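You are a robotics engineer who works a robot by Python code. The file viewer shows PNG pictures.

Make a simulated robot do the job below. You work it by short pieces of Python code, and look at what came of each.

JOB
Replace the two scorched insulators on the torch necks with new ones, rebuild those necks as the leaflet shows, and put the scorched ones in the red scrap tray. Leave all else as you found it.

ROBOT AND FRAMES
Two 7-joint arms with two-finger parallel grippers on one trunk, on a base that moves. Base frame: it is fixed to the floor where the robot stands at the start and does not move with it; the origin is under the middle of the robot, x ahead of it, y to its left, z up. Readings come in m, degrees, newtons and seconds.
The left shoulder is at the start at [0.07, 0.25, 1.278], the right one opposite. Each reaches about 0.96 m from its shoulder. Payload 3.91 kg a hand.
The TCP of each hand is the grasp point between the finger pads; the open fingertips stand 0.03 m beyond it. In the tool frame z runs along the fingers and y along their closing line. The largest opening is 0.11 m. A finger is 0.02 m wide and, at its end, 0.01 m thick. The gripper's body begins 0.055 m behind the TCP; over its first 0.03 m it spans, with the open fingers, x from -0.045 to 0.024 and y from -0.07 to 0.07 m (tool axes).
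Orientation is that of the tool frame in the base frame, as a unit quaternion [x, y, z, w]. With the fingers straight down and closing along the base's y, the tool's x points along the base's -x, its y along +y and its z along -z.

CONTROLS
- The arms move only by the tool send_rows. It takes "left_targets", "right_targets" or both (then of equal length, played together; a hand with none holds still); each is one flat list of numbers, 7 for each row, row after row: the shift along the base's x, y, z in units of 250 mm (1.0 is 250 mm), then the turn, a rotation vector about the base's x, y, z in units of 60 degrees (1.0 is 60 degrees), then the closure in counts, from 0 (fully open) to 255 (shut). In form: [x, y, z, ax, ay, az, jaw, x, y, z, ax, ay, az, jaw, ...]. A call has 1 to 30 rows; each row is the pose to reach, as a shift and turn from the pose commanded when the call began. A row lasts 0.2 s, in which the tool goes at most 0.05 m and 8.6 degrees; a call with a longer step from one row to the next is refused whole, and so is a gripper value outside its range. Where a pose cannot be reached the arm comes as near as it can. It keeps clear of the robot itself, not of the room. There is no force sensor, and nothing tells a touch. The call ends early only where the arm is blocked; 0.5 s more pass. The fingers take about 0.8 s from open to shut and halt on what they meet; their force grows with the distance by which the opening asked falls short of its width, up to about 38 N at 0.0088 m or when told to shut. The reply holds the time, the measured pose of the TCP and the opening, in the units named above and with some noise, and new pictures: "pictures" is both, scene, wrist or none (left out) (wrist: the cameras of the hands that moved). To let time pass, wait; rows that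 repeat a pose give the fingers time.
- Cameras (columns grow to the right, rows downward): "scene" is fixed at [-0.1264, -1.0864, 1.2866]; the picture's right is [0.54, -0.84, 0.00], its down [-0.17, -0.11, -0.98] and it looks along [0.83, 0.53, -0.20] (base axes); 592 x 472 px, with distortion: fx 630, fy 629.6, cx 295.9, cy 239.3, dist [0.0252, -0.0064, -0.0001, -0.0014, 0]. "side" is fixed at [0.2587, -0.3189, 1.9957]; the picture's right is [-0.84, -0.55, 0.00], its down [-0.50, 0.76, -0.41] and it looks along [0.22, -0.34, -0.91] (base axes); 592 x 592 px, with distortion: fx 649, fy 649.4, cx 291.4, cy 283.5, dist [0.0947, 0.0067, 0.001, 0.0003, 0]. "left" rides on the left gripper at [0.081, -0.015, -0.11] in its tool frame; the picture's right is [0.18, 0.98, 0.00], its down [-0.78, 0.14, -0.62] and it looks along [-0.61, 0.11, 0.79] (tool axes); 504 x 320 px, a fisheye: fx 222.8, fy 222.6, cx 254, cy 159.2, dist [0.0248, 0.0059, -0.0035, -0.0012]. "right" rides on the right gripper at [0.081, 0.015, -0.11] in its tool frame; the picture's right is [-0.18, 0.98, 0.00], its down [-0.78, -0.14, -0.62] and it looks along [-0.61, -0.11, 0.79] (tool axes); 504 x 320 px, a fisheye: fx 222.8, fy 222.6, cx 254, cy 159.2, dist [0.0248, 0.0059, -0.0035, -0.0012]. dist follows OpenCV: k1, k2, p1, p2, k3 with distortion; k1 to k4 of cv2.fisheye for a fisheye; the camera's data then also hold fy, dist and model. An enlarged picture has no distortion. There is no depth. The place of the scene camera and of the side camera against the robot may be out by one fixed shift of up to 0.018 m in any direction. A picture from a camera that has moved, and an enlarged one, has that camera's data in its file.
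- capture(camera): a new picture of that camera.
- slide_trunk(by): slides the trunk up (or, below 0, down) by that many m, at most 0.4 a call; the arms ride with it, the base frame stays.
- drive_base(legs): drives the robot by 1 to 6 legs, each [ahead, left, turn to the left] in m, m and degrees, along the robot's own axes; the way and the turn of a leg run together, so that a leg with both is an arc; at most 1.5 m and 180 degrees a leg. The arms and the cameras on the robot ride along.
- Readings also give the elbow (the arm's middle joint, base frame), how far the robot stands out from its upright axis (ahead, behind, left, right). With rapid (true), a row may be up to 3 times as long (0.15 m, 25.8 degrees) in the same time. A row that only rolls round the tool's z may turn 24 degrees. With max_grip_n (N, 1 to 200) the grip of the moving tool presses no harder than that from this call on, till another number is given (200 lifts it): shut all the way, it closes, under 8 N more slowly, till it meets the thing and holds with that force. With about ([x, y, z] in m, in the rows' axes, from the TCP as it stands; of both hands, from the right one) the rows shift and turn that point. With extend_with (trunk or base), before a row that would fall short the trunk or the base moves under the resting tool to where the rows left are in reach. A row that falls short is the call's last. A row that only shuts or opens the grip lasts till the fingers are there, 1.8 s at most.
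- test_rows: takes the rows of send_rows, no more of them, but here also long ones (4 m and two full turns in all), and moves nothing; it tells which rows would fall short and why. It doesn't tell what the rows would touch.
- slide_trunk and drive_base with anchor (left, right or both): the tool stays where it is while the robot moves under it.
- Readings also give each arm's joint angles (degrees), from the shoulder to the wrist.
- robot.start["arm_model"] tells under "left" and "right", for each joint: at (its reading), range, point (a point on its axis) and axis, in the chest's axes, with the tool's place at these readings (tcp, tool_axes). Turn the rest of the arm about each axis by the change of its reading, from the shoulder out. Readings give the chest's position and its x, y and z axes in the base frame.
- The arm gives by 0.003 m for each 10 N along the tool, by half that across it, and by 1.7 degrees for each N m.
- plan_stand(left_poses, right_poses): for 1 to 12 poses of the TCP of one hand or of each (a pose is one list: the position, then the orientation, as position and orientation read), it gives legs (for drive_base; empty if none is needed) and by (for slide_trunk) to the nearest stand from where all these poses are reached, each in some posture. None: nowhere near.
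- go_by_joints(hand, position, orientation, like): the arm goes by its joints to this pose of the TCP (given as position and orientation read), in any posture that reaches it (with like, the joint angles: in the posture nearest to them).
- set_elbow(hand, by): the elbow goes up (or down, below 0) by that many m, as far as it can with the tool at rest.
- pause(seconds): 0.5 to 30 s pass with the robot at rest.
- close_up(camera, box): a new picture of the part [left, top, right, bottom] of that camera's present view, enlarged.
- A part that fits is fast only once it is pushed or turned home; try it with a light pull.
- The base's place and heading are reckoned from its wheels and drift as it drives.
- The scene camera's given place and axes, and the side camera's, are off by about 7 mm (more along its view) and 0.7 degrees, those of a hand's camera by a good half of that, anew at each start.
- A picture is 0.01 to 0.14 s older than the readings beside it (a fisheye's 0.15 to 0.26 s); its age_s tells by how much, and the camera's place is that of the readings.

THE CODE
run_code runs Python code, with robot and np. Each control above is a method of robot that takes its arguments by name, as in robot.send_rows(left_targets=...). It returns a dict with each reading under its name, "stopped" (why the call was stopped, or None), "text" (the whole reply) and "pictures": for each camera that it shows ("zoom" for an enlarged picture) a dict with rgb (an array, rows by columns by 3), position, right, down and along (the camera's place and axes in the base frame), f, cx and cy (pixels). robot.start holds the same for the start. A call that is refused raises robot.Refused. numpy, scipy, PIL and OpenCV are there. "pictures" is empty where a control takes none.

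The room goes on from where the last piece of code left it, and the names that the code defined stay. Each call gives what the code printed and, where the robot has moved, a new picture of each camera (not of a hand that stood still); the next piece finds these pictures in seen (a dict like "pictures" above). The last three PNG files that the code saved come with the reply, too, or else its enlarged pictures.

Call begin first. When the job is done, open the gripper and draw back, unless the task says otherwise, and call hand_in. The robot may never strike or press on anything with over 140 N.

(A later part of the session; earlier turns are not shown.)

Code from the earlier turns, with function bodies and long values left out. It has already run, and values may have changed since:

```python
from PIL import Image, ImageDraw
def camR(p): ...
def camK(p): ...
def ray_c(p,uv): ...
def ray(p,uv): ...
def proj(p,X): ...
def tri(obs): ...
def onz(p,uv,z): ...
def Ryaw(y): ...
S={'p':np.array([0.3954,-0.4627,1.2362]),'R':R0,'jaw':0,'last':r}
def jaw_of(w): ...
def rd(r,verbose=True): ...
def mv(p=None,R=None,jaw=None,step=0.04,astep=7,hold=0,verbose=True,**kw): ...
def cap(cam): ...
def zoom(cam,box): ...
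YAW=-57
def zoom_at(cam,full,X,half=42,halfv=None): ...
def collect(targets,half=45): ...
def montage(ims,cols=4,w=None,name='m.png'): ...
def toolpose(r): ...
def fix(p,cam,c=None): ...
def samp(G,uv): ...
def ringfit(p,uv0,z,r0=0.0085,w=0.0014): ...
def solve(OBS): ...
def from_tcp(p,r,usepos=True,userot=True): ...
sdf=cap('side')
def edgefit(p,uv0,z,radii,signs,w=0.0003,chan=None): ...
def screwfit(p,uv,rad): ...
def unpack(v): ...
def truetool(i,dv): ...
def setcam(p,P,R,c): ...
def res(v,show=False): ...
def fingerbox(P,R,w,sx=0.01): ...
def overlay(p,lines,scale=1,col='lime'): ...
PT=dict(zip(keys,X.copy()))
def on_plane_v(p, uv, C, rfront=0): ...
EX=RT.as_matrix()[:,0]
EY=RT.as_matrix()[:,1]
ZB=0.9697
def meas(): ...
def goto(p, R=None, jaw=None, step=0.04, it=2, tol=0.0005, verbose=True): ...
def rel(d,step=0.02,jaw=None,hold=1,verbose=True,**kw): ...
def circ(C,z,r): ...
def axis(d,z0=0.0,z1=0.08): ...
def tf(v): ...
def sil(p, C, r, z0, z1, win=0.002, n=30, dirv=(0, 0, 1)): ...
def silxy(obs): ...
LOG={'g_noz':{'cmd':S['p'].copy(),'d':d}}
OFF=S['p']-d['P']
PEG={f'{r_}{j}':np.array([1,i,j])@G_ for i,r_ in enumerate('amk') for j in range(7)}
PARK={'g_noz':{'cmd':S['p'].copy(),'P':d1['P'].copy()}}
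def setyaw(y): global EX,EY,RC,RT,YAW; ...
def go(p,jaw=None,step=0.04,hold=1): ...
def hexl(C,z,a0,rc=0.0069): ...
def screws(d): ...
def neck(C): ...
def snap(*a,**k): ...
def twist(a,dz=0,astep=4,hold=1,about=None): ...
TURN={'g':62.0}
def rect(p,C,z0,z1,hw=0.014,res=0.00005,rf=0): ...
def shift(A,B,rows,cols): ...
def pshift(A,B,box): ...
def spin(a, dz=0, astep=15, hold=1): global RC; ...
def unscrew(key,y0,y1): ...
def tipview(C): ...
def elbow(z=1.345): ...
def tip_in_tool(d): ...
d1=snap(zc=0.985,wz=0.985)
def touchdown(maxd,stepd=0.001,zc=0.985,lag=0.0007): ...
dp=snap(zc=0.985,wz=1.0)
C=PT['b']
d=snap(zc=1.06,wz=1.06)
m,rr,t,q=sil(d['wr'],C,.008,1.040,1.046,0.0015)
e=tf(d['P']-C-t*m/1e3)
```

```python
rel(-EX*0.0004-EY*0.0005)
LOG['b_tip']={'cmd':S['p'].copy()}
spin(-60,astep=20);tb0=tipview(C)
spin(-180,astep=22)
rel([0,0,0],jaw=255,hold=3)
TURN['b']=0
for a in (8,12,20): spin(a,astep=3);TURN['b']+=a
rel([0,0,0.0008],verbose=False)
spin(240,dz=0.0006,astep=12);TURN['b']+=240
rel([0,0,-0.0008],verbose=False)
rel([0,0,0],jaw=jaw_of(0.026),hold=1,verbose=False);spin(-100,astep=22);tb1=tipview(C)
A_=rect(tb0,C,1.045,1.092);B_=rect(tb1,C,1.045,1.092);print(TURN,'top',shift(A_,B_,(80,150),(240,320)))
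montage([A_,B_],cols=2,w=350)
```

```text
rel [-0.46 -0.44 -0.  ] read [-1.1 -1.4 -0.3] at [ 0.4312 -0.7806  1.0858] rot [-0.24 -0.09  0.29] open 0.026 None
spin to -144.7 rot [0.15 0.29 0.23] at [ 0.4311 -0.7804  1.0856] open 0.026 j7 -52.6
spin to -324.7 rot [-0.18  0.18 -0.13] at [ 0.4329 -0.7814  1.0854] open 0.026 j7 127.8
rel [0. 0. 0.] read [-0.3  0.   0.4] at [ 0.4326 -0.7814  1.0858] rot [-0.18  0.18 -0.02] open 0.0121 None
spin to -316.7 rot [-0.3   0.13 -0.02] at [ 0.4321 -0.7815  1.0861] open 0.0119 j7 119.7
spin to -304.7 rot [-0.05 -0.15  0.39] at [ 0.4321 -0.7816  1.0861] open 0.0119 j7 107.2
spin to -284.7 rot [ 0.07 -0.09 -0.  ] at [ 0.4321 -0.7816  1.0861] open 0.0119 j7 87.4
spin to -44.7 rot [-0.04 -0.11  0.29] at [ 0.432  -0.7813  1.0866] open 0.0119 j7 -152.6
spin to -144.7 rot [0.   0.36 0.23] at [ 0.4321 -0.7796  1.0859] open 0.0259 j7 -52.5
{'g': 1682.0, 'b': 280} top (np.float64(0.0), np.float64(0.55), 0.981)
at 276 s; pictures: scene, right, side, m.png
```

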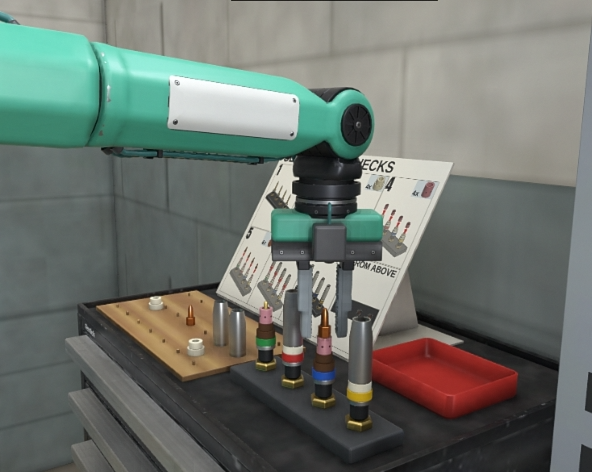

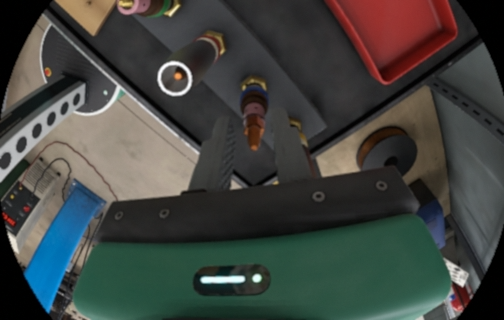

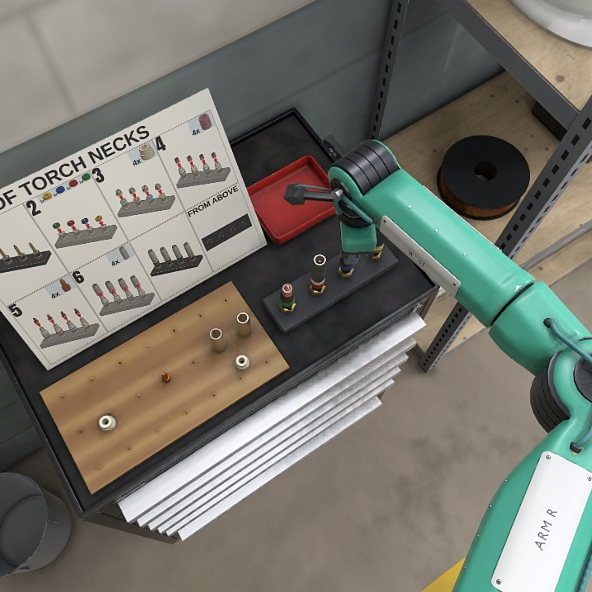

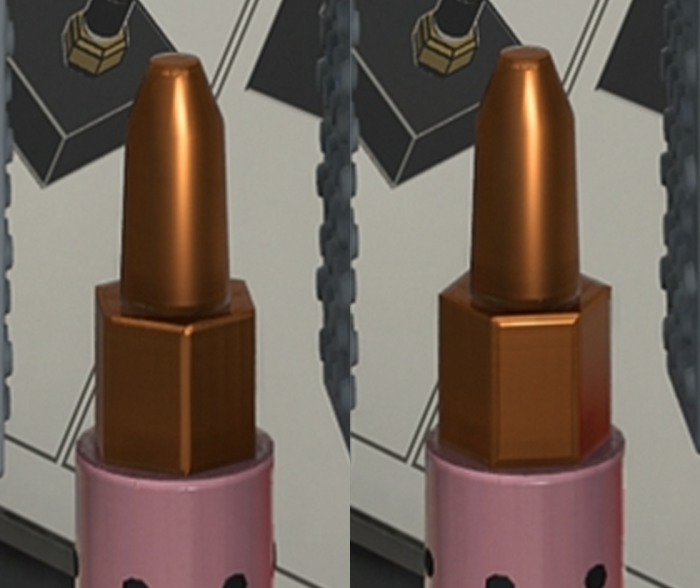

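```python
for k in range(6):
    free=unscrew('b',-344.7,-44.7)
    if free:break
tb2=tipview(C)
montage([rect(tb2,C,1.045,1.097)],cols=3,w=350)
```

```text
spin to -344.7 rot [-0.17  0.44 -0.01] at [ 0.433  -0.7808  1.0858] open 0.0259 j7 147.6
spin to -44.7 rot [-0.19 -0.17  0.39] at [ 0.4324 -0.7821  1.0867] open 0.0125 j7 -152.8
rel [0. 0. 3.] read [0.1 0.  0. ] at [ 0.4325 -0.7821  1.0867] rot [0.   0.   0.39] open 0.0125 None
b 580.0 held
spin to -344.7 rot [-0.23 -0.03 -0.13] at [ 0.432  -0.7818  1.0871] open 0.0257 j7 147.9
spin to -44.7 rot [0.   0.   0.29] at [ 0.4321 -0.7818  1.0868] open 0.0124 j7 -152.7
rel [0. 0. 3.] read [0. 0. 0.] at [ 0.4321 -0.7818  1.0868] rot [0.04 0.11 0.03] open 0.0124 None
b 880.0 held
spin to -344.7 rot [-0.16  0.33 -0.01] at [ 0.4319 -0.7818  1.087 ] open 0.0253 j7 147.5
spin to -44.7 rot [ 0.02 -0.26  0.03] at [ 0.4326 -0.7809  1.089 ] open 0.0121 j7 -152.6
rel [0. 0. 3.] read [0.1 0.  0. ] at [ 0.4327 -0.7809  1.089 ] rot [-0.04 -0.11  0.03] open 0.0121 None
b 1180.0 held
spin to -344.7 rot [-0.14  0.21  0.21] at [ 0.4319 -0.7803  1.087 ] open 0.026 j7 147.3
spin to -44.7 rot [0.26 0.02 0.54] at [ 0.4331 -0.782   1.0889] open 0.0125 j7 -153.2
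rel [0. 0. 3.] read [-0.9  0.9  4.2] at [ 0.4322 -0.7811  1.0931] rot [0.19 0.17 0.14] open 0.0125 None
b 1480.0 free
at 331 s; pictures: scene, right, side, m.png
```

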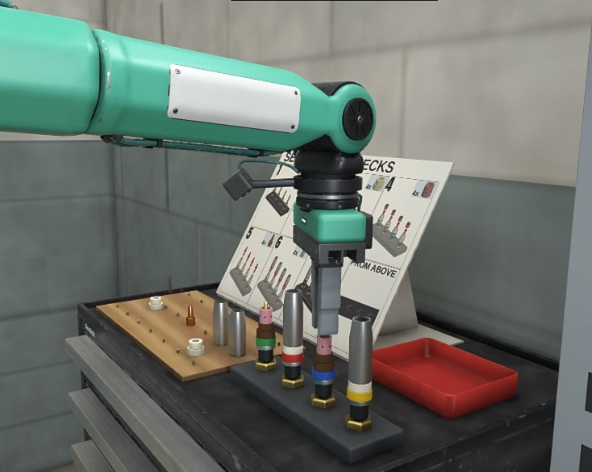

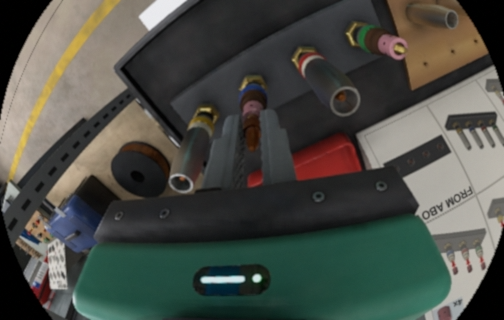

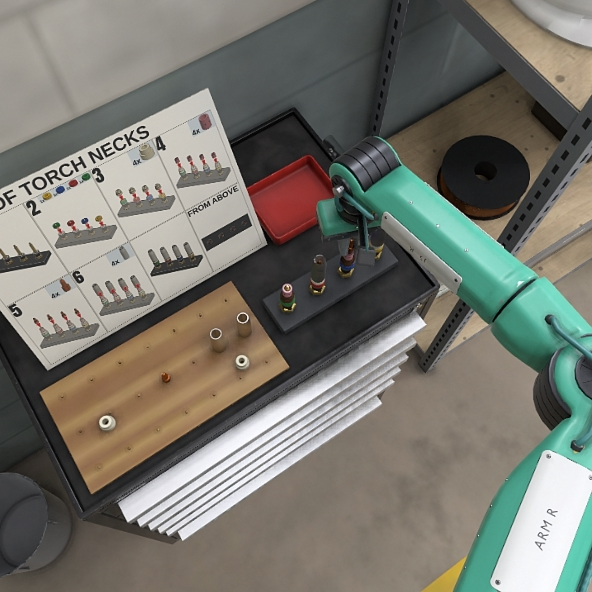

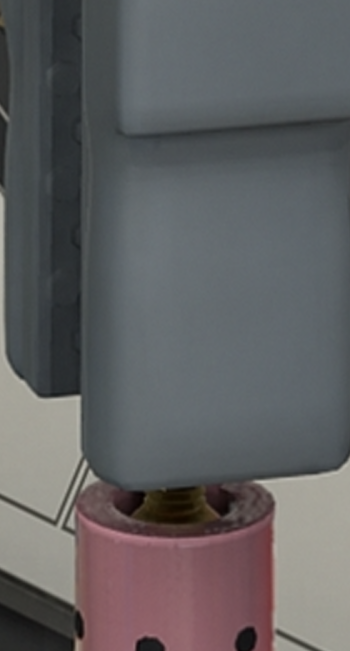

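```python
LOG['b_tipfree']={'cmd':S['p'].copy()}
rel([0,0,0.018],step=0.003)
spin(-57-YAW,astep=10)
db2=snap(zc=1.07,wz=1.07)
go([*C[:2],1.14]);go([0.52,-0.56,1.14]);elbow()
go([*PEG['m4'],1.10]);go([*PEG['m4'],ZB+0.030+0.022],step=0.02)
d=snap(zc=0.985,wz=0.985)
def pegs(n): return [circ(PEG[n],0.9742,.002),circ(PEG[n],ZB,.002)]
montage([overlay(db2['wr'],[axis(db2)]),overlay(d['sc'],[axis(d)]+pegs('m4')),overlay(d['wr'],[axis(d)]+pegs('m4'))],cols=3)
```

```text
rel [ 0.  0. 18.] read [-0.3  0.6 17. ] at [ 0.4319 -0.7805  1.1101] rot [0.26 0.02 0.29] open 0.0125 None
spin to -57.0 rot [-0.05  0.16  0.54] at [ 0.4318 -0.7789  1.1097] open 0.0125 j7 -140.5
snap P [ 0.4321 -0.781   1.1107] P-cmd [ 0.14  0.64 -0.82] q 150 tilt [-0.05  0.13  0.47]
go [ 0.4324 -0.7809  1.14  ] read err [ 0.1 -0.3 -0.6] rot [-0.05  0.16  0.54] open 0.0125 j [20.7, 93.9, -20.1, 74.3, -86.8, 91.5, -140.4] None
go [ 0.52 -0.56  1.14] read err [ 0.3 -0.4 -0.3] rot [-0.05  0.16  0.54] open 0.0125 j [45.3, 73.4, -29.6, 96.4, -100.3, 107.7, -108.4] None
elbow [0.1585, -0.6395, 1.283] [74.9, 79.7, -67.5, 96.4, -92.0, 97.9, -107.3] [0.5202, -0.5604, 1.1397]
go [ 0.5966 -0.4179  1.1   ] read err [-0.2  0.7 -1.3] rot [-0.05  0.16  0.54] open 0.0124 j [73.5, 61.7, -68.7, 95.6, -97.3, 97.2, -91.4] None
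go [ 0.5966 -0.4179  1.0217] read err [0.4 1.5 0.2] rot [-0.05  0.16  0.54] open 0.0124 j [67.4, 61.1, -72.0, 94.0, -101.0, 88.7, -92.0] None
snap P [ 0.5969 -0.4176  1.0208] P-cmd [ 0.27  0.29 -0.91] q 61 tilt [-0.02  0.12  0.49]
at 344 s; pictures: scene, right, side, m.png
```

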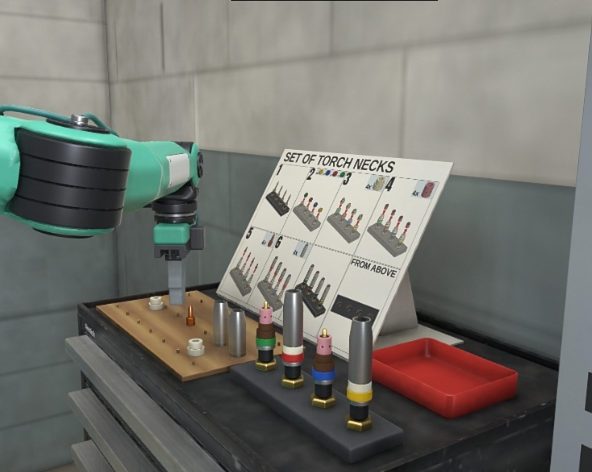

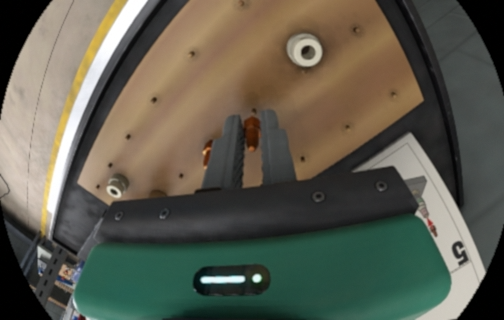

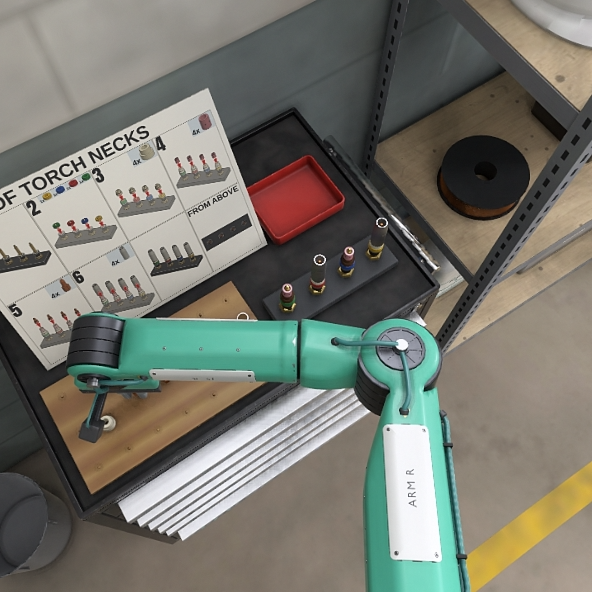

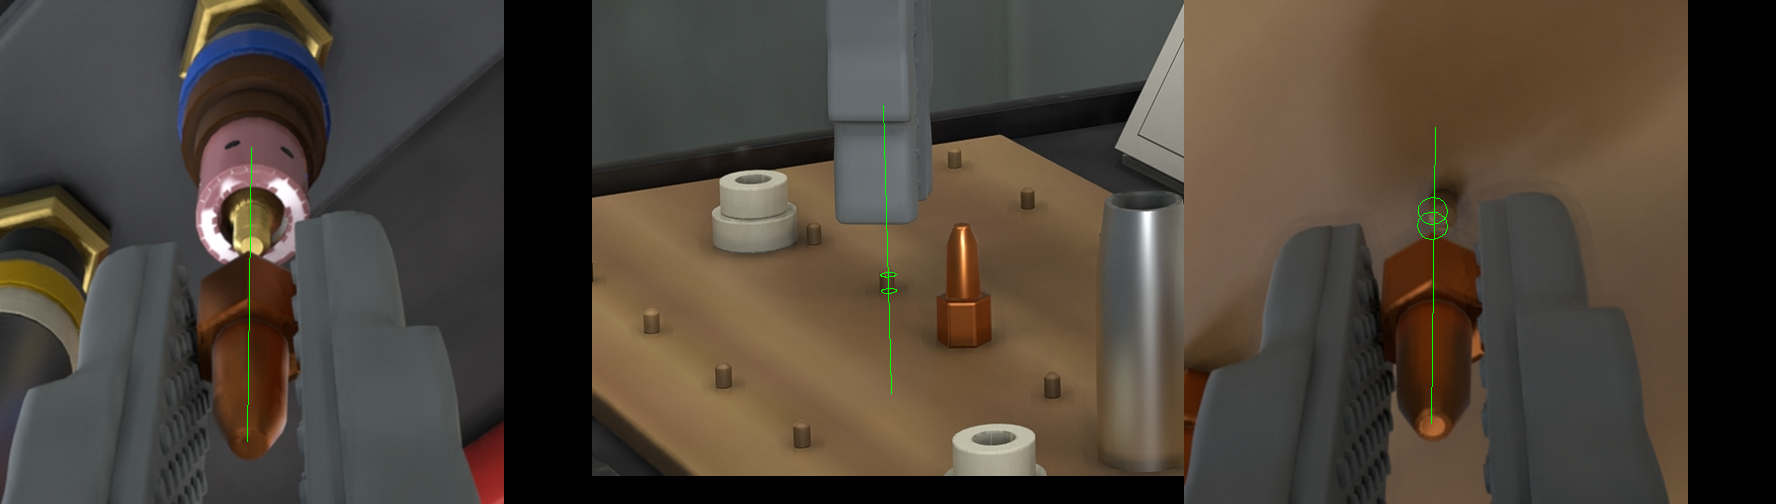

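```python
def crop(p,X,lines=(),hw=50,scale=5,enh=True):
    u=proj(p,X)[0];x0=int(u[0])-hw;y0=int(u[1])-hw;q=dict(p);im=np.array(Image.fromarray(p['rgb']).crop((x0,y0,x0+2*hw,y0+2*hw)))
    if enh:
        lo,hi=np.percentile(im,[0.5,99.7]);im=np.clip((im-lo)/(hi-lo)*255,0,255).astype(np.uint8)
    q['rgb']=im;q['cx']=p['cx']-x0;q['cy']=p['cy']-y0;return overlay(q,lines,scale)
Xp=[*PEG['m4'],0.972]
montage([crop(d['sc'],Xp,pegs('m4')),crop(d['wr'],Xp,pegs('m4')),crop(d['wr'],Xp)],cols=3)
```

```text
at 344 s; pictures: m.png
```

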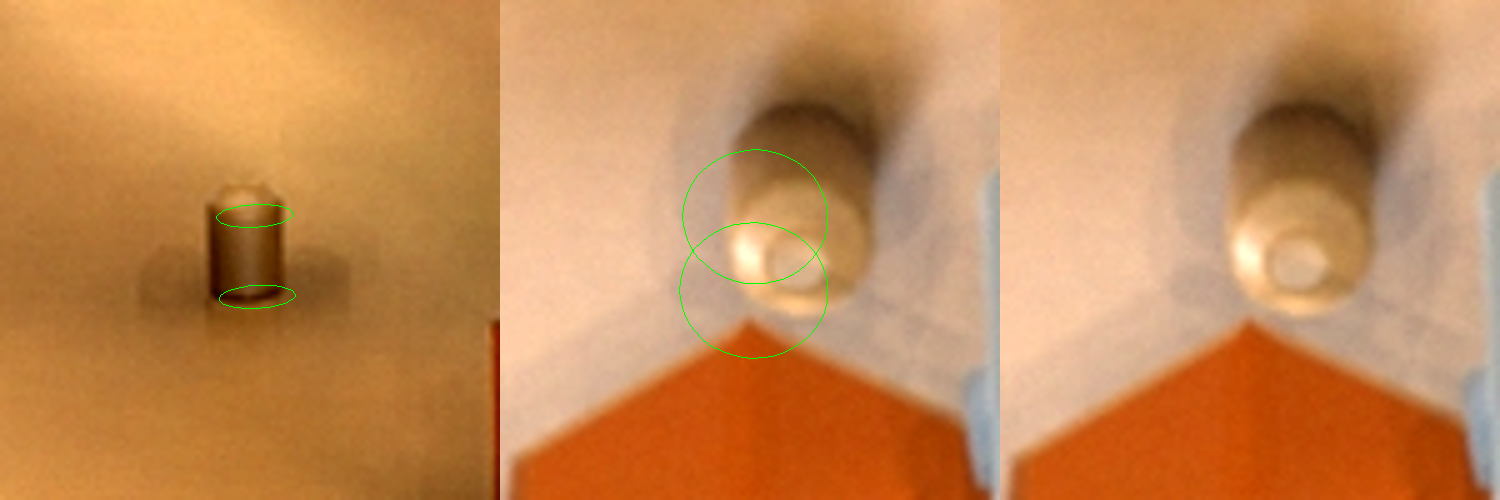

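```python
rel(np.r_[(EX*0.0004+EY*0.0009)[:2],-0.0135],step=0.004)
d1=snap(zc=0.985,wz=0.985)
rel([0,0,-0.004],step=0.001);d2=snap(zc=0.985,wz=0.985)
if d2['P'][2]<1.0042:
    rel([0,0,-0.002],step=0.001);d=touchdown(0.003)
montage([d1['wr'],d['sc'],d['wr']],cols=3,w=480)
```

```text
rel [  0.54   0.83 -13.5 ] read [ -0.2   0.3 -15.1] at [ 0.5964 -0.4163  1.007 ] rot [-0.05  0.16  0.54] open 0.0124 None
snap P [ 0.5966 -0.4168  1.0076] P-cmd [-0.6   0.24 -0.64] q 55 tilt [-0.09  0.16  0.47]
rel [ 0.  0. -4.] read [ 0.9  0.5 -4.2] at [ 0.5974 -0.4159  1.0031] rot [-0.05  0.16  0.54] open 0.0124 None
snap P [ 0.597  -0.4167  1.0029] P-cmd [-0.2   0.36 -1.27] q 51 tilt [-0.    0.16  0.5 ]
rel [ 0.  0. -2.] read [-1.3 -0.5 -2.1] at [ 0.5961 -0.4164  1.0011] rot [-0.05  0.16  0.54] open 0.0124 None
snap P [ 0.5967 -0.4169  1.0007] P-cmd [-0.5   0.16 -1.52] q 49 tilt [-0.06  0.08  0.5 ]
snap P [ 0.5968 -0.4165  0.9997] P-cmd [-0.42  0.56 -1.48] q 50 tilt [-0.07  0.17  0.51]
snap P [ 0.5965 -0.4165  0.999 ] P-cmd [-0.67  0.51 -1.2 ] q 47 tilt [-0.11  0.15  0.48]
snap P [ 0.5969 -0.4167  0.9989] P-cmd [-0.3   0.3  -0.26] q 47 tilt [-0.11  0.15  0.48]
at 352 s; pictures: scene, right, side, m.png
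```

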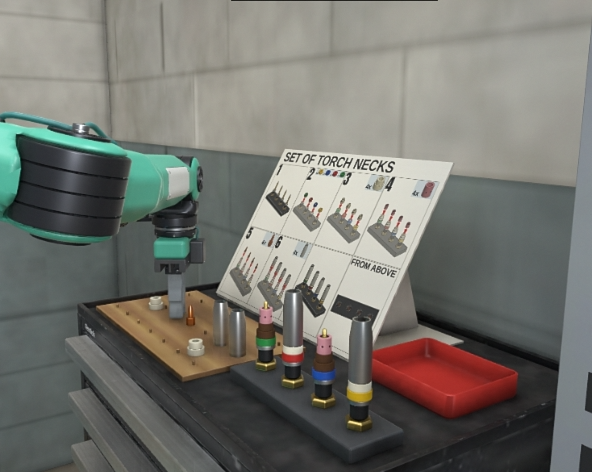

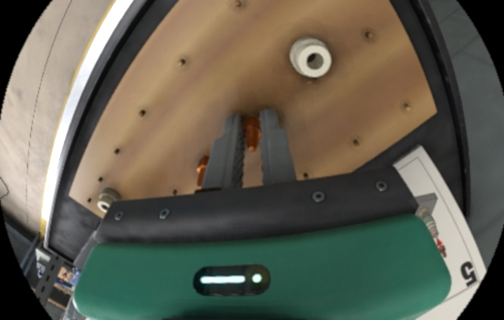

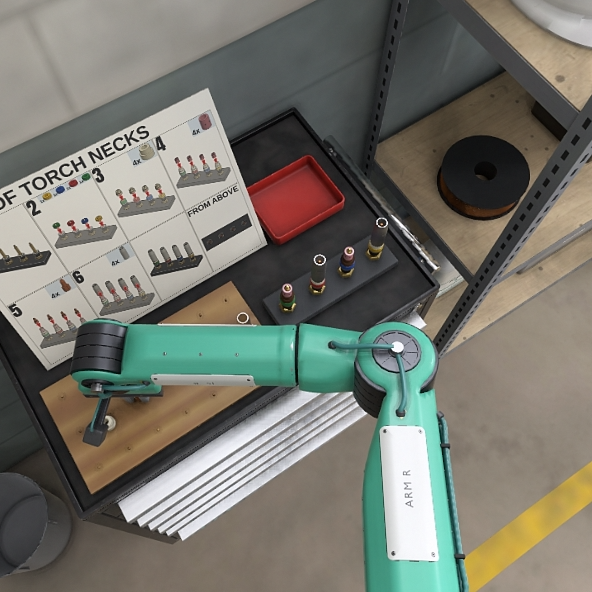

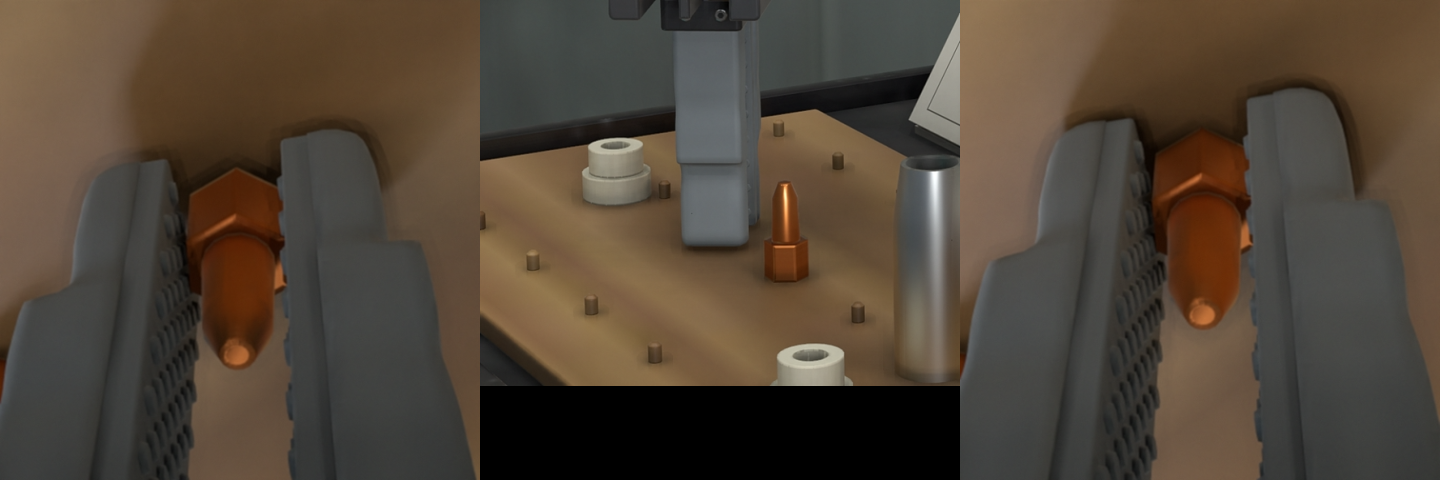

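```python
rel([0,0,0.0008],verbose=False)
PARK['b_tip']={'cmd':S['p'].copy(),'P':d['P'].copy(),'yaw':YAW}
rel([0,0,0],jaw=jaw_of(0.026),hold=2);rel([0,0,0.045],step=0.01)
dp=snap(zc=0.985,wz=1.0)
go([*PEG['m4'],1.14],jaw=jaw_of(0.032))
def center_on(C,r_,z0,z1,zs0,zs1,zc,xoff=-0.3,it=2,tol=0.25,win=0.0018):
    # bring the tool axis on to an upright cylinder seen in the hand picture (z0..z1) and the scene (zs0..zs1)
    for k in range(it+1):
        d=snap(zc=zc,wz=zc);xy=silxy([(d['sc'],C,*( (r_,) if np.isscalar(r_) else (r_[1],) ),zs0,zs1,win),(d['wr'],C,r_ if np.isscalar(r_) else r_[0],z0,z1,win)])
        A=d['P']+d['R'][:,2]*(d['P'][2]-(z0+z1)/2);e=tf(A[:2]-xy)-[xoff,0];print('  part-C',tf(xy-C[:2]),'tool-part',e+[xoff,0])
        if (abs(e[1])<tol and abs(e[0])<2*tol) or k==it:break
        if np.abs(e).max()>2.5: raise RuntimeError('large')
        rel(-(EX*e[0]+EY*e[1])/1e3,verbose=False)
    d['xy']=xy;return d
C=PT['g']
go([*C[:2],1.14]);go([*C[:2],1.10],step=0.015);go([*C[:2],1.074],step=0.007)
d=center_on(C,(.008,.0092),1.040,1.046,1.032,1.037,1.05)
montage([dp['sc'],overlay(d['sc'],[axis(d)]),overlay(d['wr'],[axis(d)])],cols=3,w=480)
```

```text
rel [0. 0. 0.] read [ 0.2 -0.6 -0.1] at [ 0.5967 -0.4167  0.9986] rot [-0.05  0.16  0.54] open 0.0264 None
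rel [ 0.  0. 45.] read [ 0.7  1.  44.8] at [ 0.5974 -0.4157  1.0434] rot [-0.05  0.16  0.54] open 0.0264 None
snap P [ 0.5974 -0.4171  1.0432] P-cmd [ 0.23 -0.02 -1.84] q 100 tilt [-0.04  0.16  0.5 ]
go [ 0.5966 -0.4179  1.14  ] read err [ 0.2 -0.6 -2.3] rot [0.11 0.2  0.44] open 0.0315 j [76.4, 61.2, -67.0, 95.2, -95.6, 101.6, -91.3] None
go [ 0.4806 -0.6712  1.14  ] read err [ 0.2  1.9 -2. ] rot [0.11 0.2  0.44] open 0.0315 j [69.5, 87.1, -63.8, 87.6, -91.2, 95.6, -123.2] None
go [ 0.4806 -0.6712  1.1   ] read err [-0.5  1.7 -1.4] rot [0.11 0.2  0.44] open 0.0315 j [65.8, 87.3, -65.9, 87.8, -91.1, 90.0, -123.2] None
go [ 0.4806 -0.6712  1.074 ] read err [-0.8  1.  -1.4] rot [0.11 0.2  0.44] open 0.0315 j [63.5, 87.2, -67.2, 87.5, -91.1, 86.2, -123.3] None
snap P [ 0.4804 -0.6709  1.0728] P-cmd [-0.16  0.31 -1.19] q 141 tilt [0.05 0.21 0.43]
  sil  [off -0.14 r 9.22 q [57.  8.]] [off -0.32 r 8.00 q [31. 36.]]
  part-C [0.1532 0.3564] tool-part [ 0.2776 -0.4008]
snap P [ 0.4811 -0.6714  1.0726] P-cmd [-0.06  0.11 -1.42] q 137 tilt [0.07 0.21 0.5 ]
  sil  [off -0.14 r 9.22 q [53.  6.]] [off -0.12 r 8.00 q [31. 38.]]
  part-C [0.1457 0.152 ] tool-part [-0.5097  0.1837]
at 363 s; pictures: scene, right, side, m.png
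```

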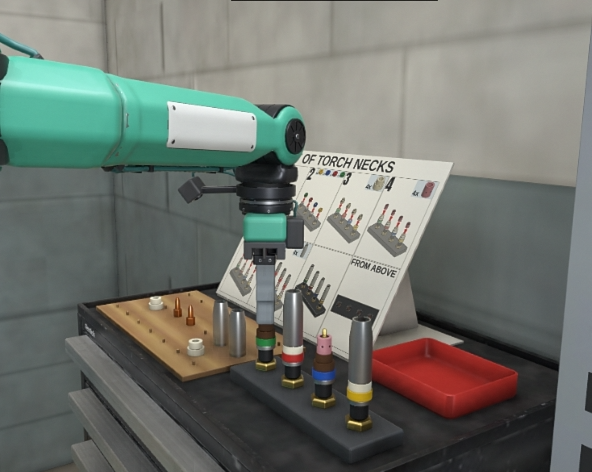

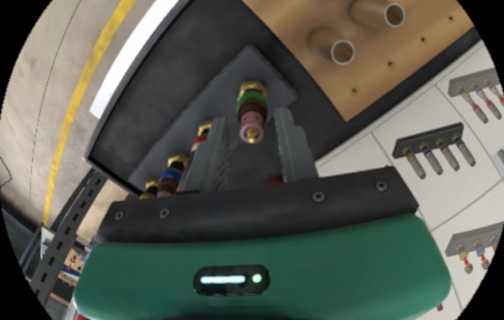

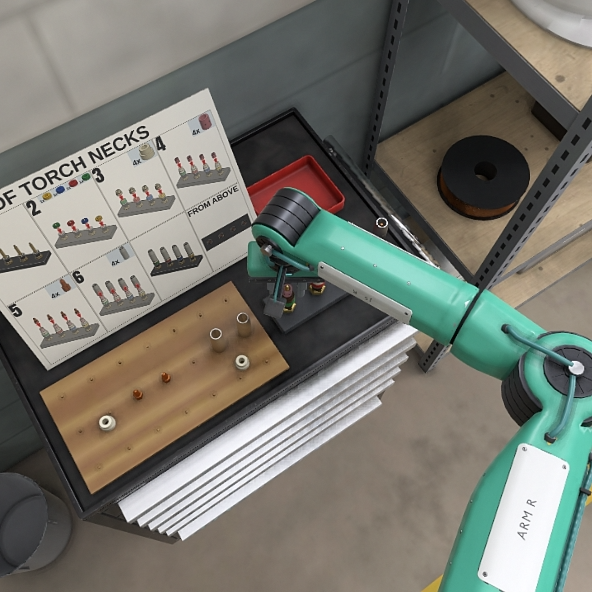

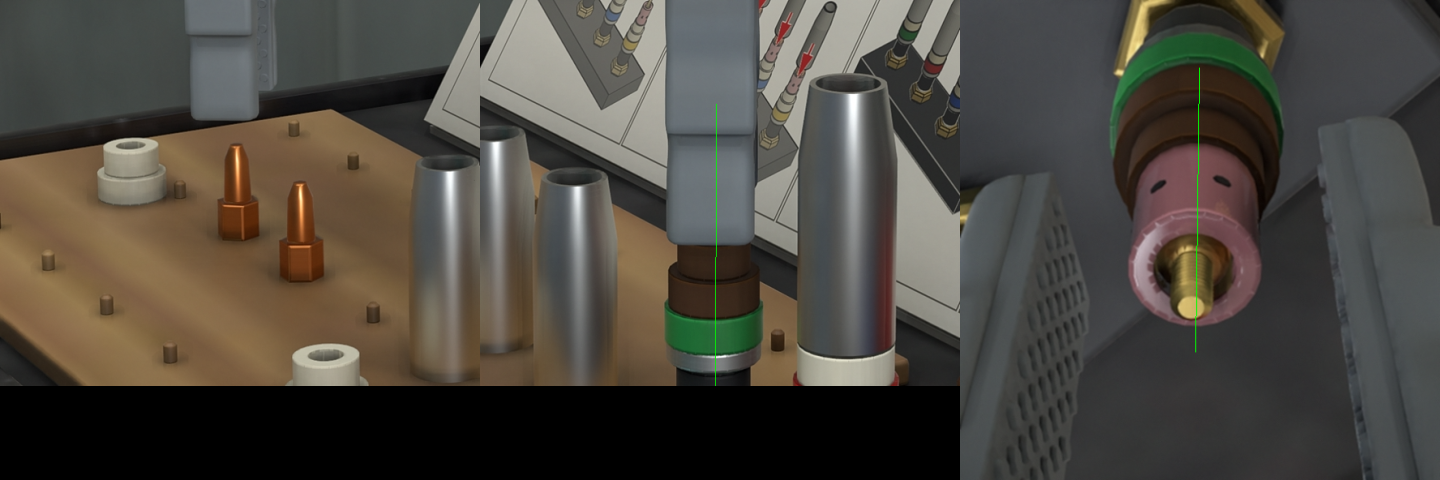

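```python
rel([0,0,0.001],verbose=False)
rel([0,0,0],jaw=255,hold=4,max_grip_n=20)
d0=snap(zc=1.05,wz=1.05);LOG['g_dif']={'cmd':S['p'].copy(),'d':d0}
rel([0,0,0.005],step=0.0015)
d1=snap(zc=1.05,wz=1.05)
ims=[d0['sc'],d1['sc']]
if d1['P'][2]-d0['P'][2]>0.003:
    rel([0,0,0.032],step=0.004);d=snap(zc=1.055,wz=1.06);ims+=[d['sc'],overlay(d['wr'],[axis(d)])]
montage(ims,cols=2,w=500)
```

```text
rel [0. 0. 0.] read [0.1 0.1 0. ] at [ 0.4814 -0.671   1.0739] rot [0.01 0.26 0.44] open 0.0149 None
snap P [ 0.4813 -0.6713  1.0742] P-cmd [ 0.14  0.13 -0.81] q 131 tilt [-0.03  0.27  0.46]
rel [0. 0. 5.] read [ 0.5 -1.   4.4] at [ 0.4819 -0.6719  1.0783] rot [0.11 0.2  0.44] open 0.0149 None
snap P [ 0.4812 -0.6715  1.0785] P-cmd [-0.03 -0.05 -1.46] q 134 tilt [0.01 0.37 0.46]
rel [ 0.  0. 32.] read [-2.2  0.8 31.2] at [ 0.4797 -0.6711  1.1096] rot [0.11 0.2  0.44] open 0.0149 None
snap P [ 0.4811 -0.6715  1.1107] P-cmd [-0.11 -0.03 -1.32] q 151 tilt [-0.02  0.2   0.43]
at 370 s; pictures: scene, right, side, m.png
```

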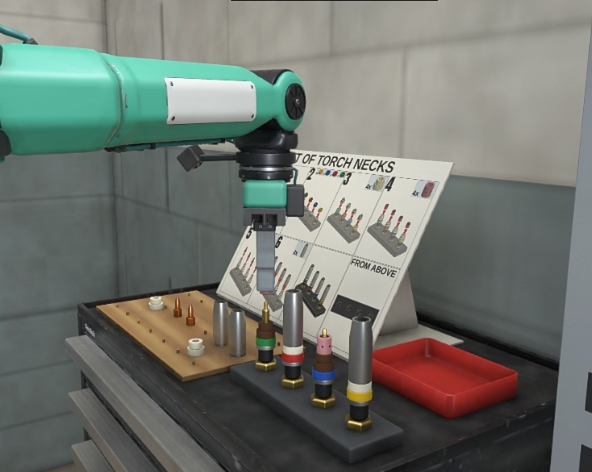

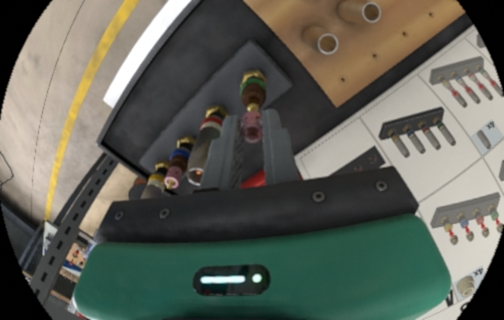

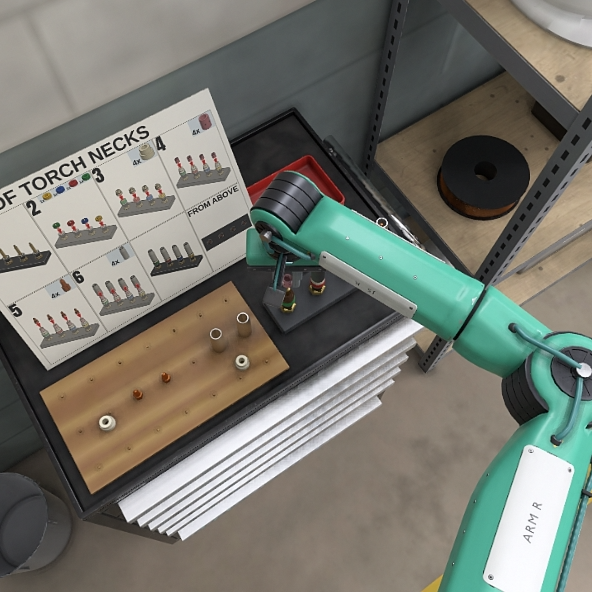

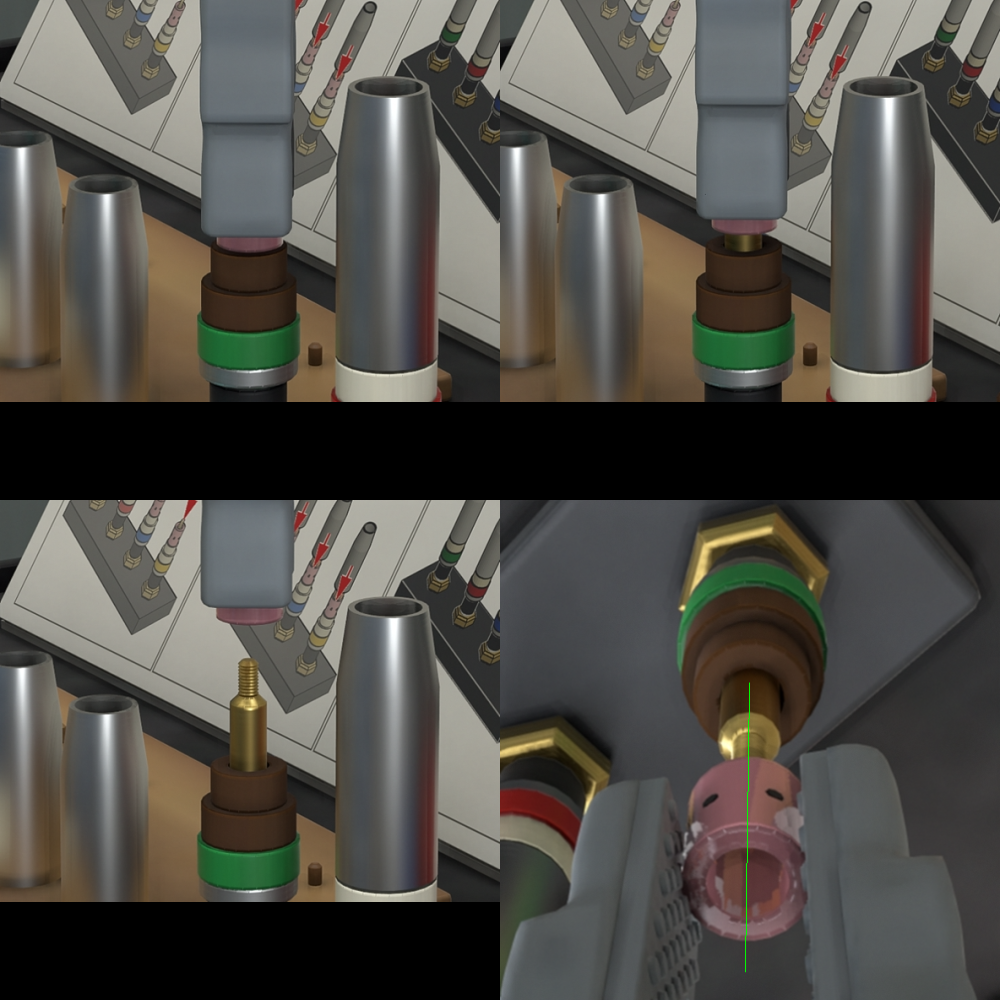

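```python
def park(name,peg,h,wopen):
    go([*(S['p']-OFF)[:2],1.14]);go([*PEG[peg],1.14]);go([*PEG[peg],ZB+h+0.03]);go([*PEG[peg],ZB+h+0.011],step=0.006)
    d=snap(zc=0.985,wz=0.985);e=tf(d['P'][:2]-PEG[peg]);print('tool-peg',e)
    if np.abs(e).max()>2: raise RuntimeError('off')
    rel([0,0,ZB+h+0.0012-d['P'][2]],step=0.003)
    d=touchdown(0.003);print('rest h',d['P'][2]-ZB,'expected',h)
    if abs(d['P'][2]-ZB-h)>0.002: raise RuntimeError('height')
    rel([0,0,0.0005],verbose=False)
    PARK[name]={'cmd':S['p'].copy(),'P':d['P'].copy(),'yaw':YAW}
    rel([0,0,0],jaw=jaw_of(wopen),hold=2);rel([0,0,0.035],step=0.01)
    return snap(zc=0.985,wz=0.985)
dp=park('g_dif','a2',0.0348,0.030)
go([*PEG['a2'],1.14],jaw=jaw_of(0.032))
C=PT['b']
go([*C[:2],1.14]);go([*C[:2],1.10],step=0.015);go([*C[:2],1.075],step=0.007)
d=center_on(C,(.008,.0092),1.040,1.046,1.032,1.037,1.05)
montage([dp['sc'],overlay(d['sc'],[axis(d)]),overlay(d['wr'],[axis(d)])],cols=3,w=480)
```

```text
go [ 0.4812 -0.6715  1.14  ] read err [ 0.2 -0.   0. ] rot [0.11 0.2  0.44] open 0.0149 j [67.9, 86.9, -61.9, 87.1, -91.6, 96.0, -123.5] None
go [ 0.4983 -0.4822  1.14  ] read err [-0.6  2.  -1.6] rot [0.11 0.2  0.44] open 0.0149 j [67.3, 78.1, -59.3, 108.5, -91.8, 99.5, -94.4] None
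go [ 0.4983 -0.4822  1.0345] read err [-0.4  1.6 -0.2] rot [0.11 0.2  0.44] open 0.0149 j [57.4, 78.0, -64.0, 107.6, -98.1, 86.3, -95.0] None
go [ 0.4983 -0.4822  1.0155] read err [-0.1  0.4 -1.2] rot [0.11 0.2  0.44] open 0.0149 j [55.8, 77.4, -64.8, 106.8, -99.3, 84.2, -95.2] None
snap P [ 0.4981 -0.4824  1.0151] P-cmd [-0.18 -0.13 -0.36] q 53 tilt [-0.02  0.21  0.48]
tool-peg [-0.0149 -0.2228]
rel [ 0.    0.   -9.44] read [ 1.2  1.6 -9.8] at [ 0.4991 -0.48    1.0048] rot [0.11 0.2  0.44] open 0.0149 None
snap P [ 0.4983 -0.4818  1.0056] P-cmd [ 0.02  0.41 -0.49] q 49 tilt [0.04 0.22 0.47]
snap P [ 0.4978 -0.4817  1.0047] P-cmd [-0.51  0.54 -0.39] q 47 tilt [-0.02  0.19  0.44]
snap P [ 0.4977 -0.482   1.0046] P-cmd [-0.57  0.23  0.55] q 47 tilt [-0.06  0.18  0.41]
rest h 0.03490968146361362 expected 0.0348
rel [0. 0. 0.] read [ 0.8  0.6 -0.8] at [ 0.4985 -0.4811  1.0041] rot [0.11 0.2  0.54] open 0.0299 None
rel [ 0.  0. 35.] read [ 0.4  0.  34.4] at [ 0.4989 -0.4811  1.0385] rot [0.05 0.1  0.54] open 0.0299 None
snap P [ 0.4985 -0.4823  1.0387] P-cmd [ 0.16 -0.09 -0.87] q 86 tilt [0.09 0.21 0.49]
go [ 0.4983 -0.4822  1.14  ] read err [-0.4  0.6 -0.7] rot [0.   0.   0.38] open 0.032 j [65.1, 78.1, -56.8, 108.7, -92.2, 99.9, -94.6] None
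go [ 0.4324 -0.7809  1.14  ] read err [-1.4  0.7 -1.5] rot [-0.05  0.16  0.54] open 0.032 j [58.5, 91.6, -55.0, 74.4, -90.3, 93.5, -140.4] None
go [ 0.4324 -0.7809  1.1   ] read err [-0.9  0.8 -1.2] rot [-0.15  0.21  0.44] open 0.032 j [55.1, 91.6, -57.8, 74.6, -88.6, 87.6, -140.3] None
go [ 0.4324 -0.7809  1.075 ] read err [ 0.5  1.2 -1. ] rot [-0.2   0.11  0.44] open 0.032 j [53.1, 91.3, -59.4, 74.2, -87.7, 84.1, -140.4] None
snap P [ 0.4326 -0.7808  1.0743] P-cmd [ 0.21  0.07 -0.67] q 142 tilt [-0.2   0.13  0.47]
  sil  [off 0.08 r 9.12 q [7. 7.]] [off -0.02 r 7.98 q [40. 49.]]
  part-C [-0.0804  0.0043] tool-part [-0.024   0.0915]
at 388 s; pictures: scene, right, side, m.png
```

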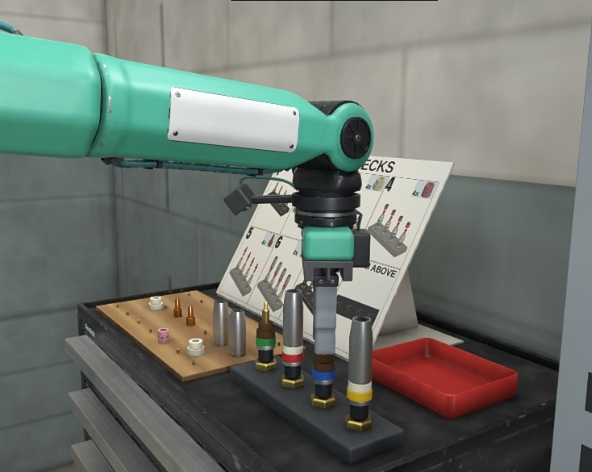

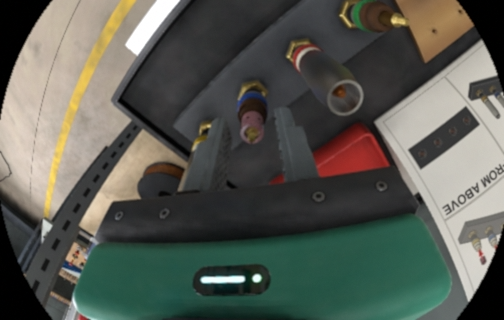

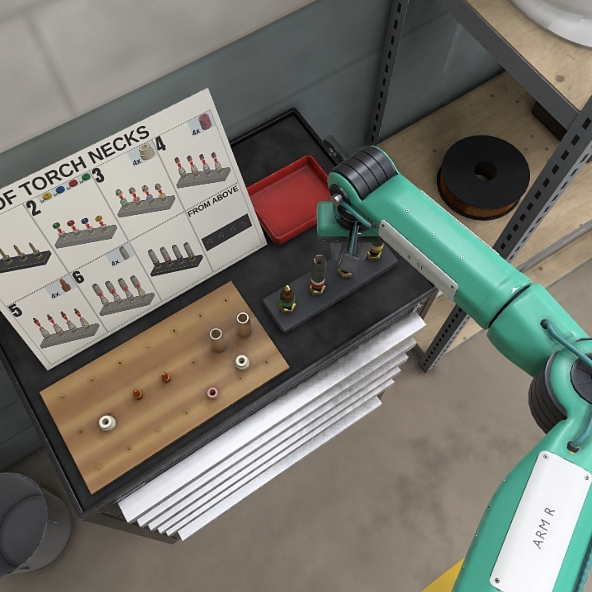

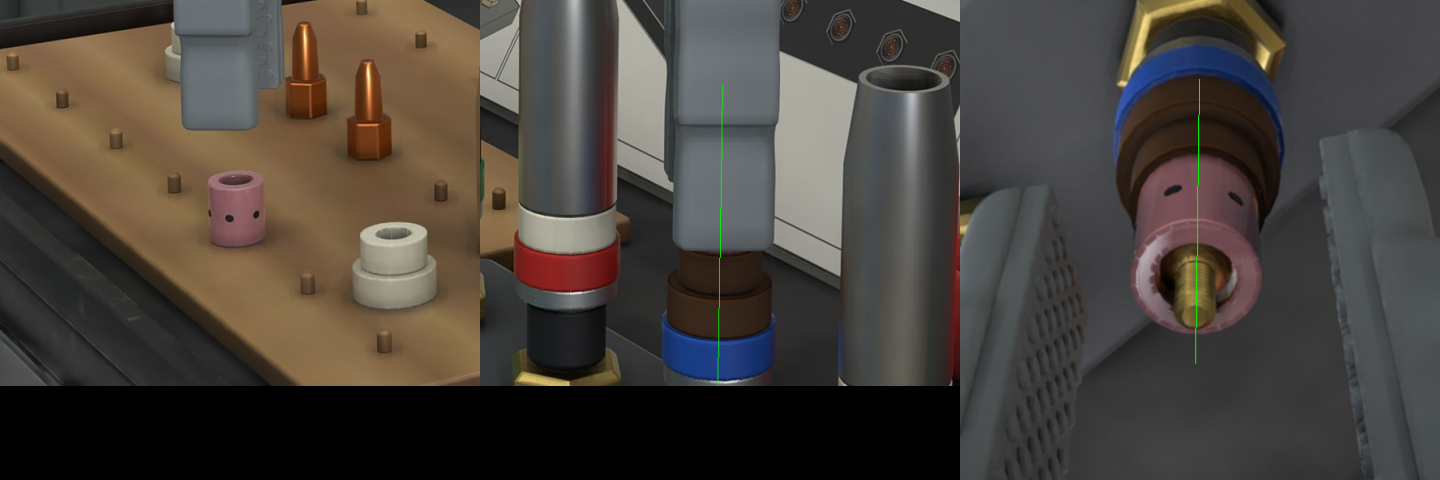

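```python
def lift_off(name,zc,up):
    rel([0,0,0],jaw=255,hold=4,max_grip_n=20)
    d0=snap(zc=zc,wz=zc);LOG[name]={'cmd':S['p'].copy(),'d':d0}
    rel([0,0,0.005],step=0.0015);d1=snap(zc=zc,wz=zc)
    if d1['P'][2]-d0['P'][2]<0.003: montage([d0['sc'],d1['sc']]);raise RuntimeError('held')
    rel([0,0,up],step=0.004);return d0,snap(zc=1.055,wz=1.06)
d0,dl=lift_off('b_dif',1.05,0.032)
dp=park('b_dif','a3',d0['P'][2]-1.0394,0.030)
go([*PEG['a3'],1.14],jaw=jaw_of(0.034))
C=PT['g']
go([*C[:2],1.14]);go([*C[:2],1.09],step=0.015);go([*C[:2],1.0617],step=0.007)
d=center_on(C,(.0115,.01255),1.023,1.029,1.013,1.019,1.04)
montage([dl['sc'],dp['sc'],overlay(d['sc'],[axis(d)]),overlay(d['wr'],[axis(d)])],cols=4,w=400)
```

```text
rel [0. 0. 0.] read [-0.3  0.2 -0.4] at [ 0.4325 -0.7796  1.0738] rot [-0.15  0.21  0.44] open 0.015 None
snap P [ 0.4324 -0.7805  1.074 ] P-cmd [-0.03  0.38 -1.05] q 133 tilt [-0.2   0.21  0.46]
rel [0. 0. 5.] read [ 0.2 -0.6  4.5] at [ 0.4327 -0.7802  1.0783] rot [-0.3   0.16  0.44] open 0.015 None
snap P [ 0.4324 -0.7806  1.0782] P-cmd [-0.    0.28 -1.78] q 136 tilt [-0.21  0.13  0.44]
rel [ 0.  0. 32.] read [-0.5  1.1 31.2] at [ 0.4322 -0.7791  1.1096] rot [-0.15  0.21  0.44] open 0.015 None
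snap P [ 0.4325 -0.7801  1.1106] P-cmd [ 0.1   0.83 -1.36] q 151 tilt [-0.17  0.22  0.42]
go [ 0.4324 -0.7809  1.14  ] read err [ 0.1 -0.4 -2.6] rot [-0.15  0.21  0.44] open 0.015 j [57.2, 91.4, -53.3, 74.2, -90.5, 93.9, -140.4] None
go [ 0.5181 -0.4371  1.14  ] read err [0.9 0.1 0. ] rot [-0.15  0.21  0.44] open 0.015 j [64.5, 70.8, -53.8, 108.5, -94.3, 104.0, -88.8] None
go [ 0.5181 -0.4371  1.0343] read err [1.5 0.3 0.3] rot [-0.15  0.21  0.44] open 0.015 j [54.4, 71.0, -58.0, 107.9, -101.3, 91.4, -89.8] None
go [ 0.5181 -0.4371  1.0153] read err [ 0.6  1.4 -0.8] rot [-0.15  0.21  0.44] open 0.015 j [52.8, 70.6, -58.8, 107.2, -102.6, 89.3, -90.0] None
snap P [ 0.5186 -0.4368  1.0143] P-cmd [ 0.51  0.27 -0.91] q 56 tilt [-0.21  0.19  0.46]
tool-peg [-0.0502  0.571 ]
rel [ 0.    0.   -8.89] read [  0.1  -0.8 -10.3] at [ 0.5188 -0.4364  1.0042] rot [-0.15  0.21  0.44] open 0.015 None
snap P [ 0.5188 -0.4372  1.0053] P-cmd [ 0.67 -0.09 -1.11] q 54 tilt [-0.13  0.14  0.42]
snap P [ 0.5185 -0.437   1.005 ] P-cmd [ 0.4   0.02 -0.39] q 54 tilt [-0.13  0.14  0.41]
rest h 0.035272406249698296 expected 0.03455363966994862
rel [0. 0. 0.] read [-0.1 -0.7  2.6] at [ 0.5183 -0.4368  1.0066] rot [-0.09  0.31  0.44] open 0.0299 None
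rel [ 0.  0. 35.] read [ 0.3 -0.9 33.3] at [ 0.5186 -0.4377  1.0399] rot [-0.15  0.21  0.44] open 0.0299 None
snap P [ 0.5184 -0.4377  1.0398] P-cmd [ 0.28 -0.62 -1.03] q 93 tilt [-0.09  0.27  0.47]
go [ 0.5181 -0.4371  1.14  ] read err [ 0.9  1.  -0.2] rot [0.06 0.36 0.44] open 0.0341 j [63.4, 70.6, -52.3, 108.6, -94.4, 104.5, -88.8] None
go [ 0.4806 -0.6712  1.14  ] read err [ 1.1  1.  -1.4] rot [0.06 0.36 0.44] open 0.0341 j [57.5, 86.4, -50.4, 87.2, -92.4, 97.1, -123.4] None
go [ 0.4806 -0.6712  1.09  ] read err [ 0.6 -0.1 -1.1] rot [0.06 0.36 0.44] open 0.0341 j [52.9, 86.8, -53.1, 87.4, -92.1, 89.9, -123.5] None
go [ 0.4806 -0.6712  1.0617] read err [ 0.7 -0.1 -2. ] rot [0.01 0.26 0.44] open 0.0341 j [50.4, 86.5, -54.5, 87.2, -92.1, 85.9, -123.4] None
snap P [ 0.4808 -0.6715  1.0607] P-cmd [ 0.28 -0.29 -1.01] q 137 tilt [-0.03  0.27  0.48]
  sil  [off -0.18 r 12.33 q [29. 35.]] [off -0.22 r 11.48 q [29. 53.]]
  part-C [0.1898 0.2626] tool-part [-0.5121 -0.3329]
snap P [ 0.481  -0.6713  1.0608] P-cmd [ 0.23 -0.49 -0.95] q 137 tilt [-0.03  0.26  0.48]
  sil  [off -0.18 r 12.33 q [30. 34.]] [off -0.34 r 11.52 q [27. 53.]]
  part-C [0.1943 0.3865] tool-part [-0.4504 -0.2691]
snap P [ 0.4811 -0.6713  1.0607] P-cmd [ 0.19 -0.72 -0.98] q 137 tilt [-0.03  0.26  0.48]
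  sil  [off -0.18 r 12.33 q [30. 34.]] [off -0.44 r 11.50 q [24. 47.]]
  part-C [0.1981 0.4897] tool-part [-0.4696 -0.2691]
at 416 s; pictures: scene, right, side, m.png
```

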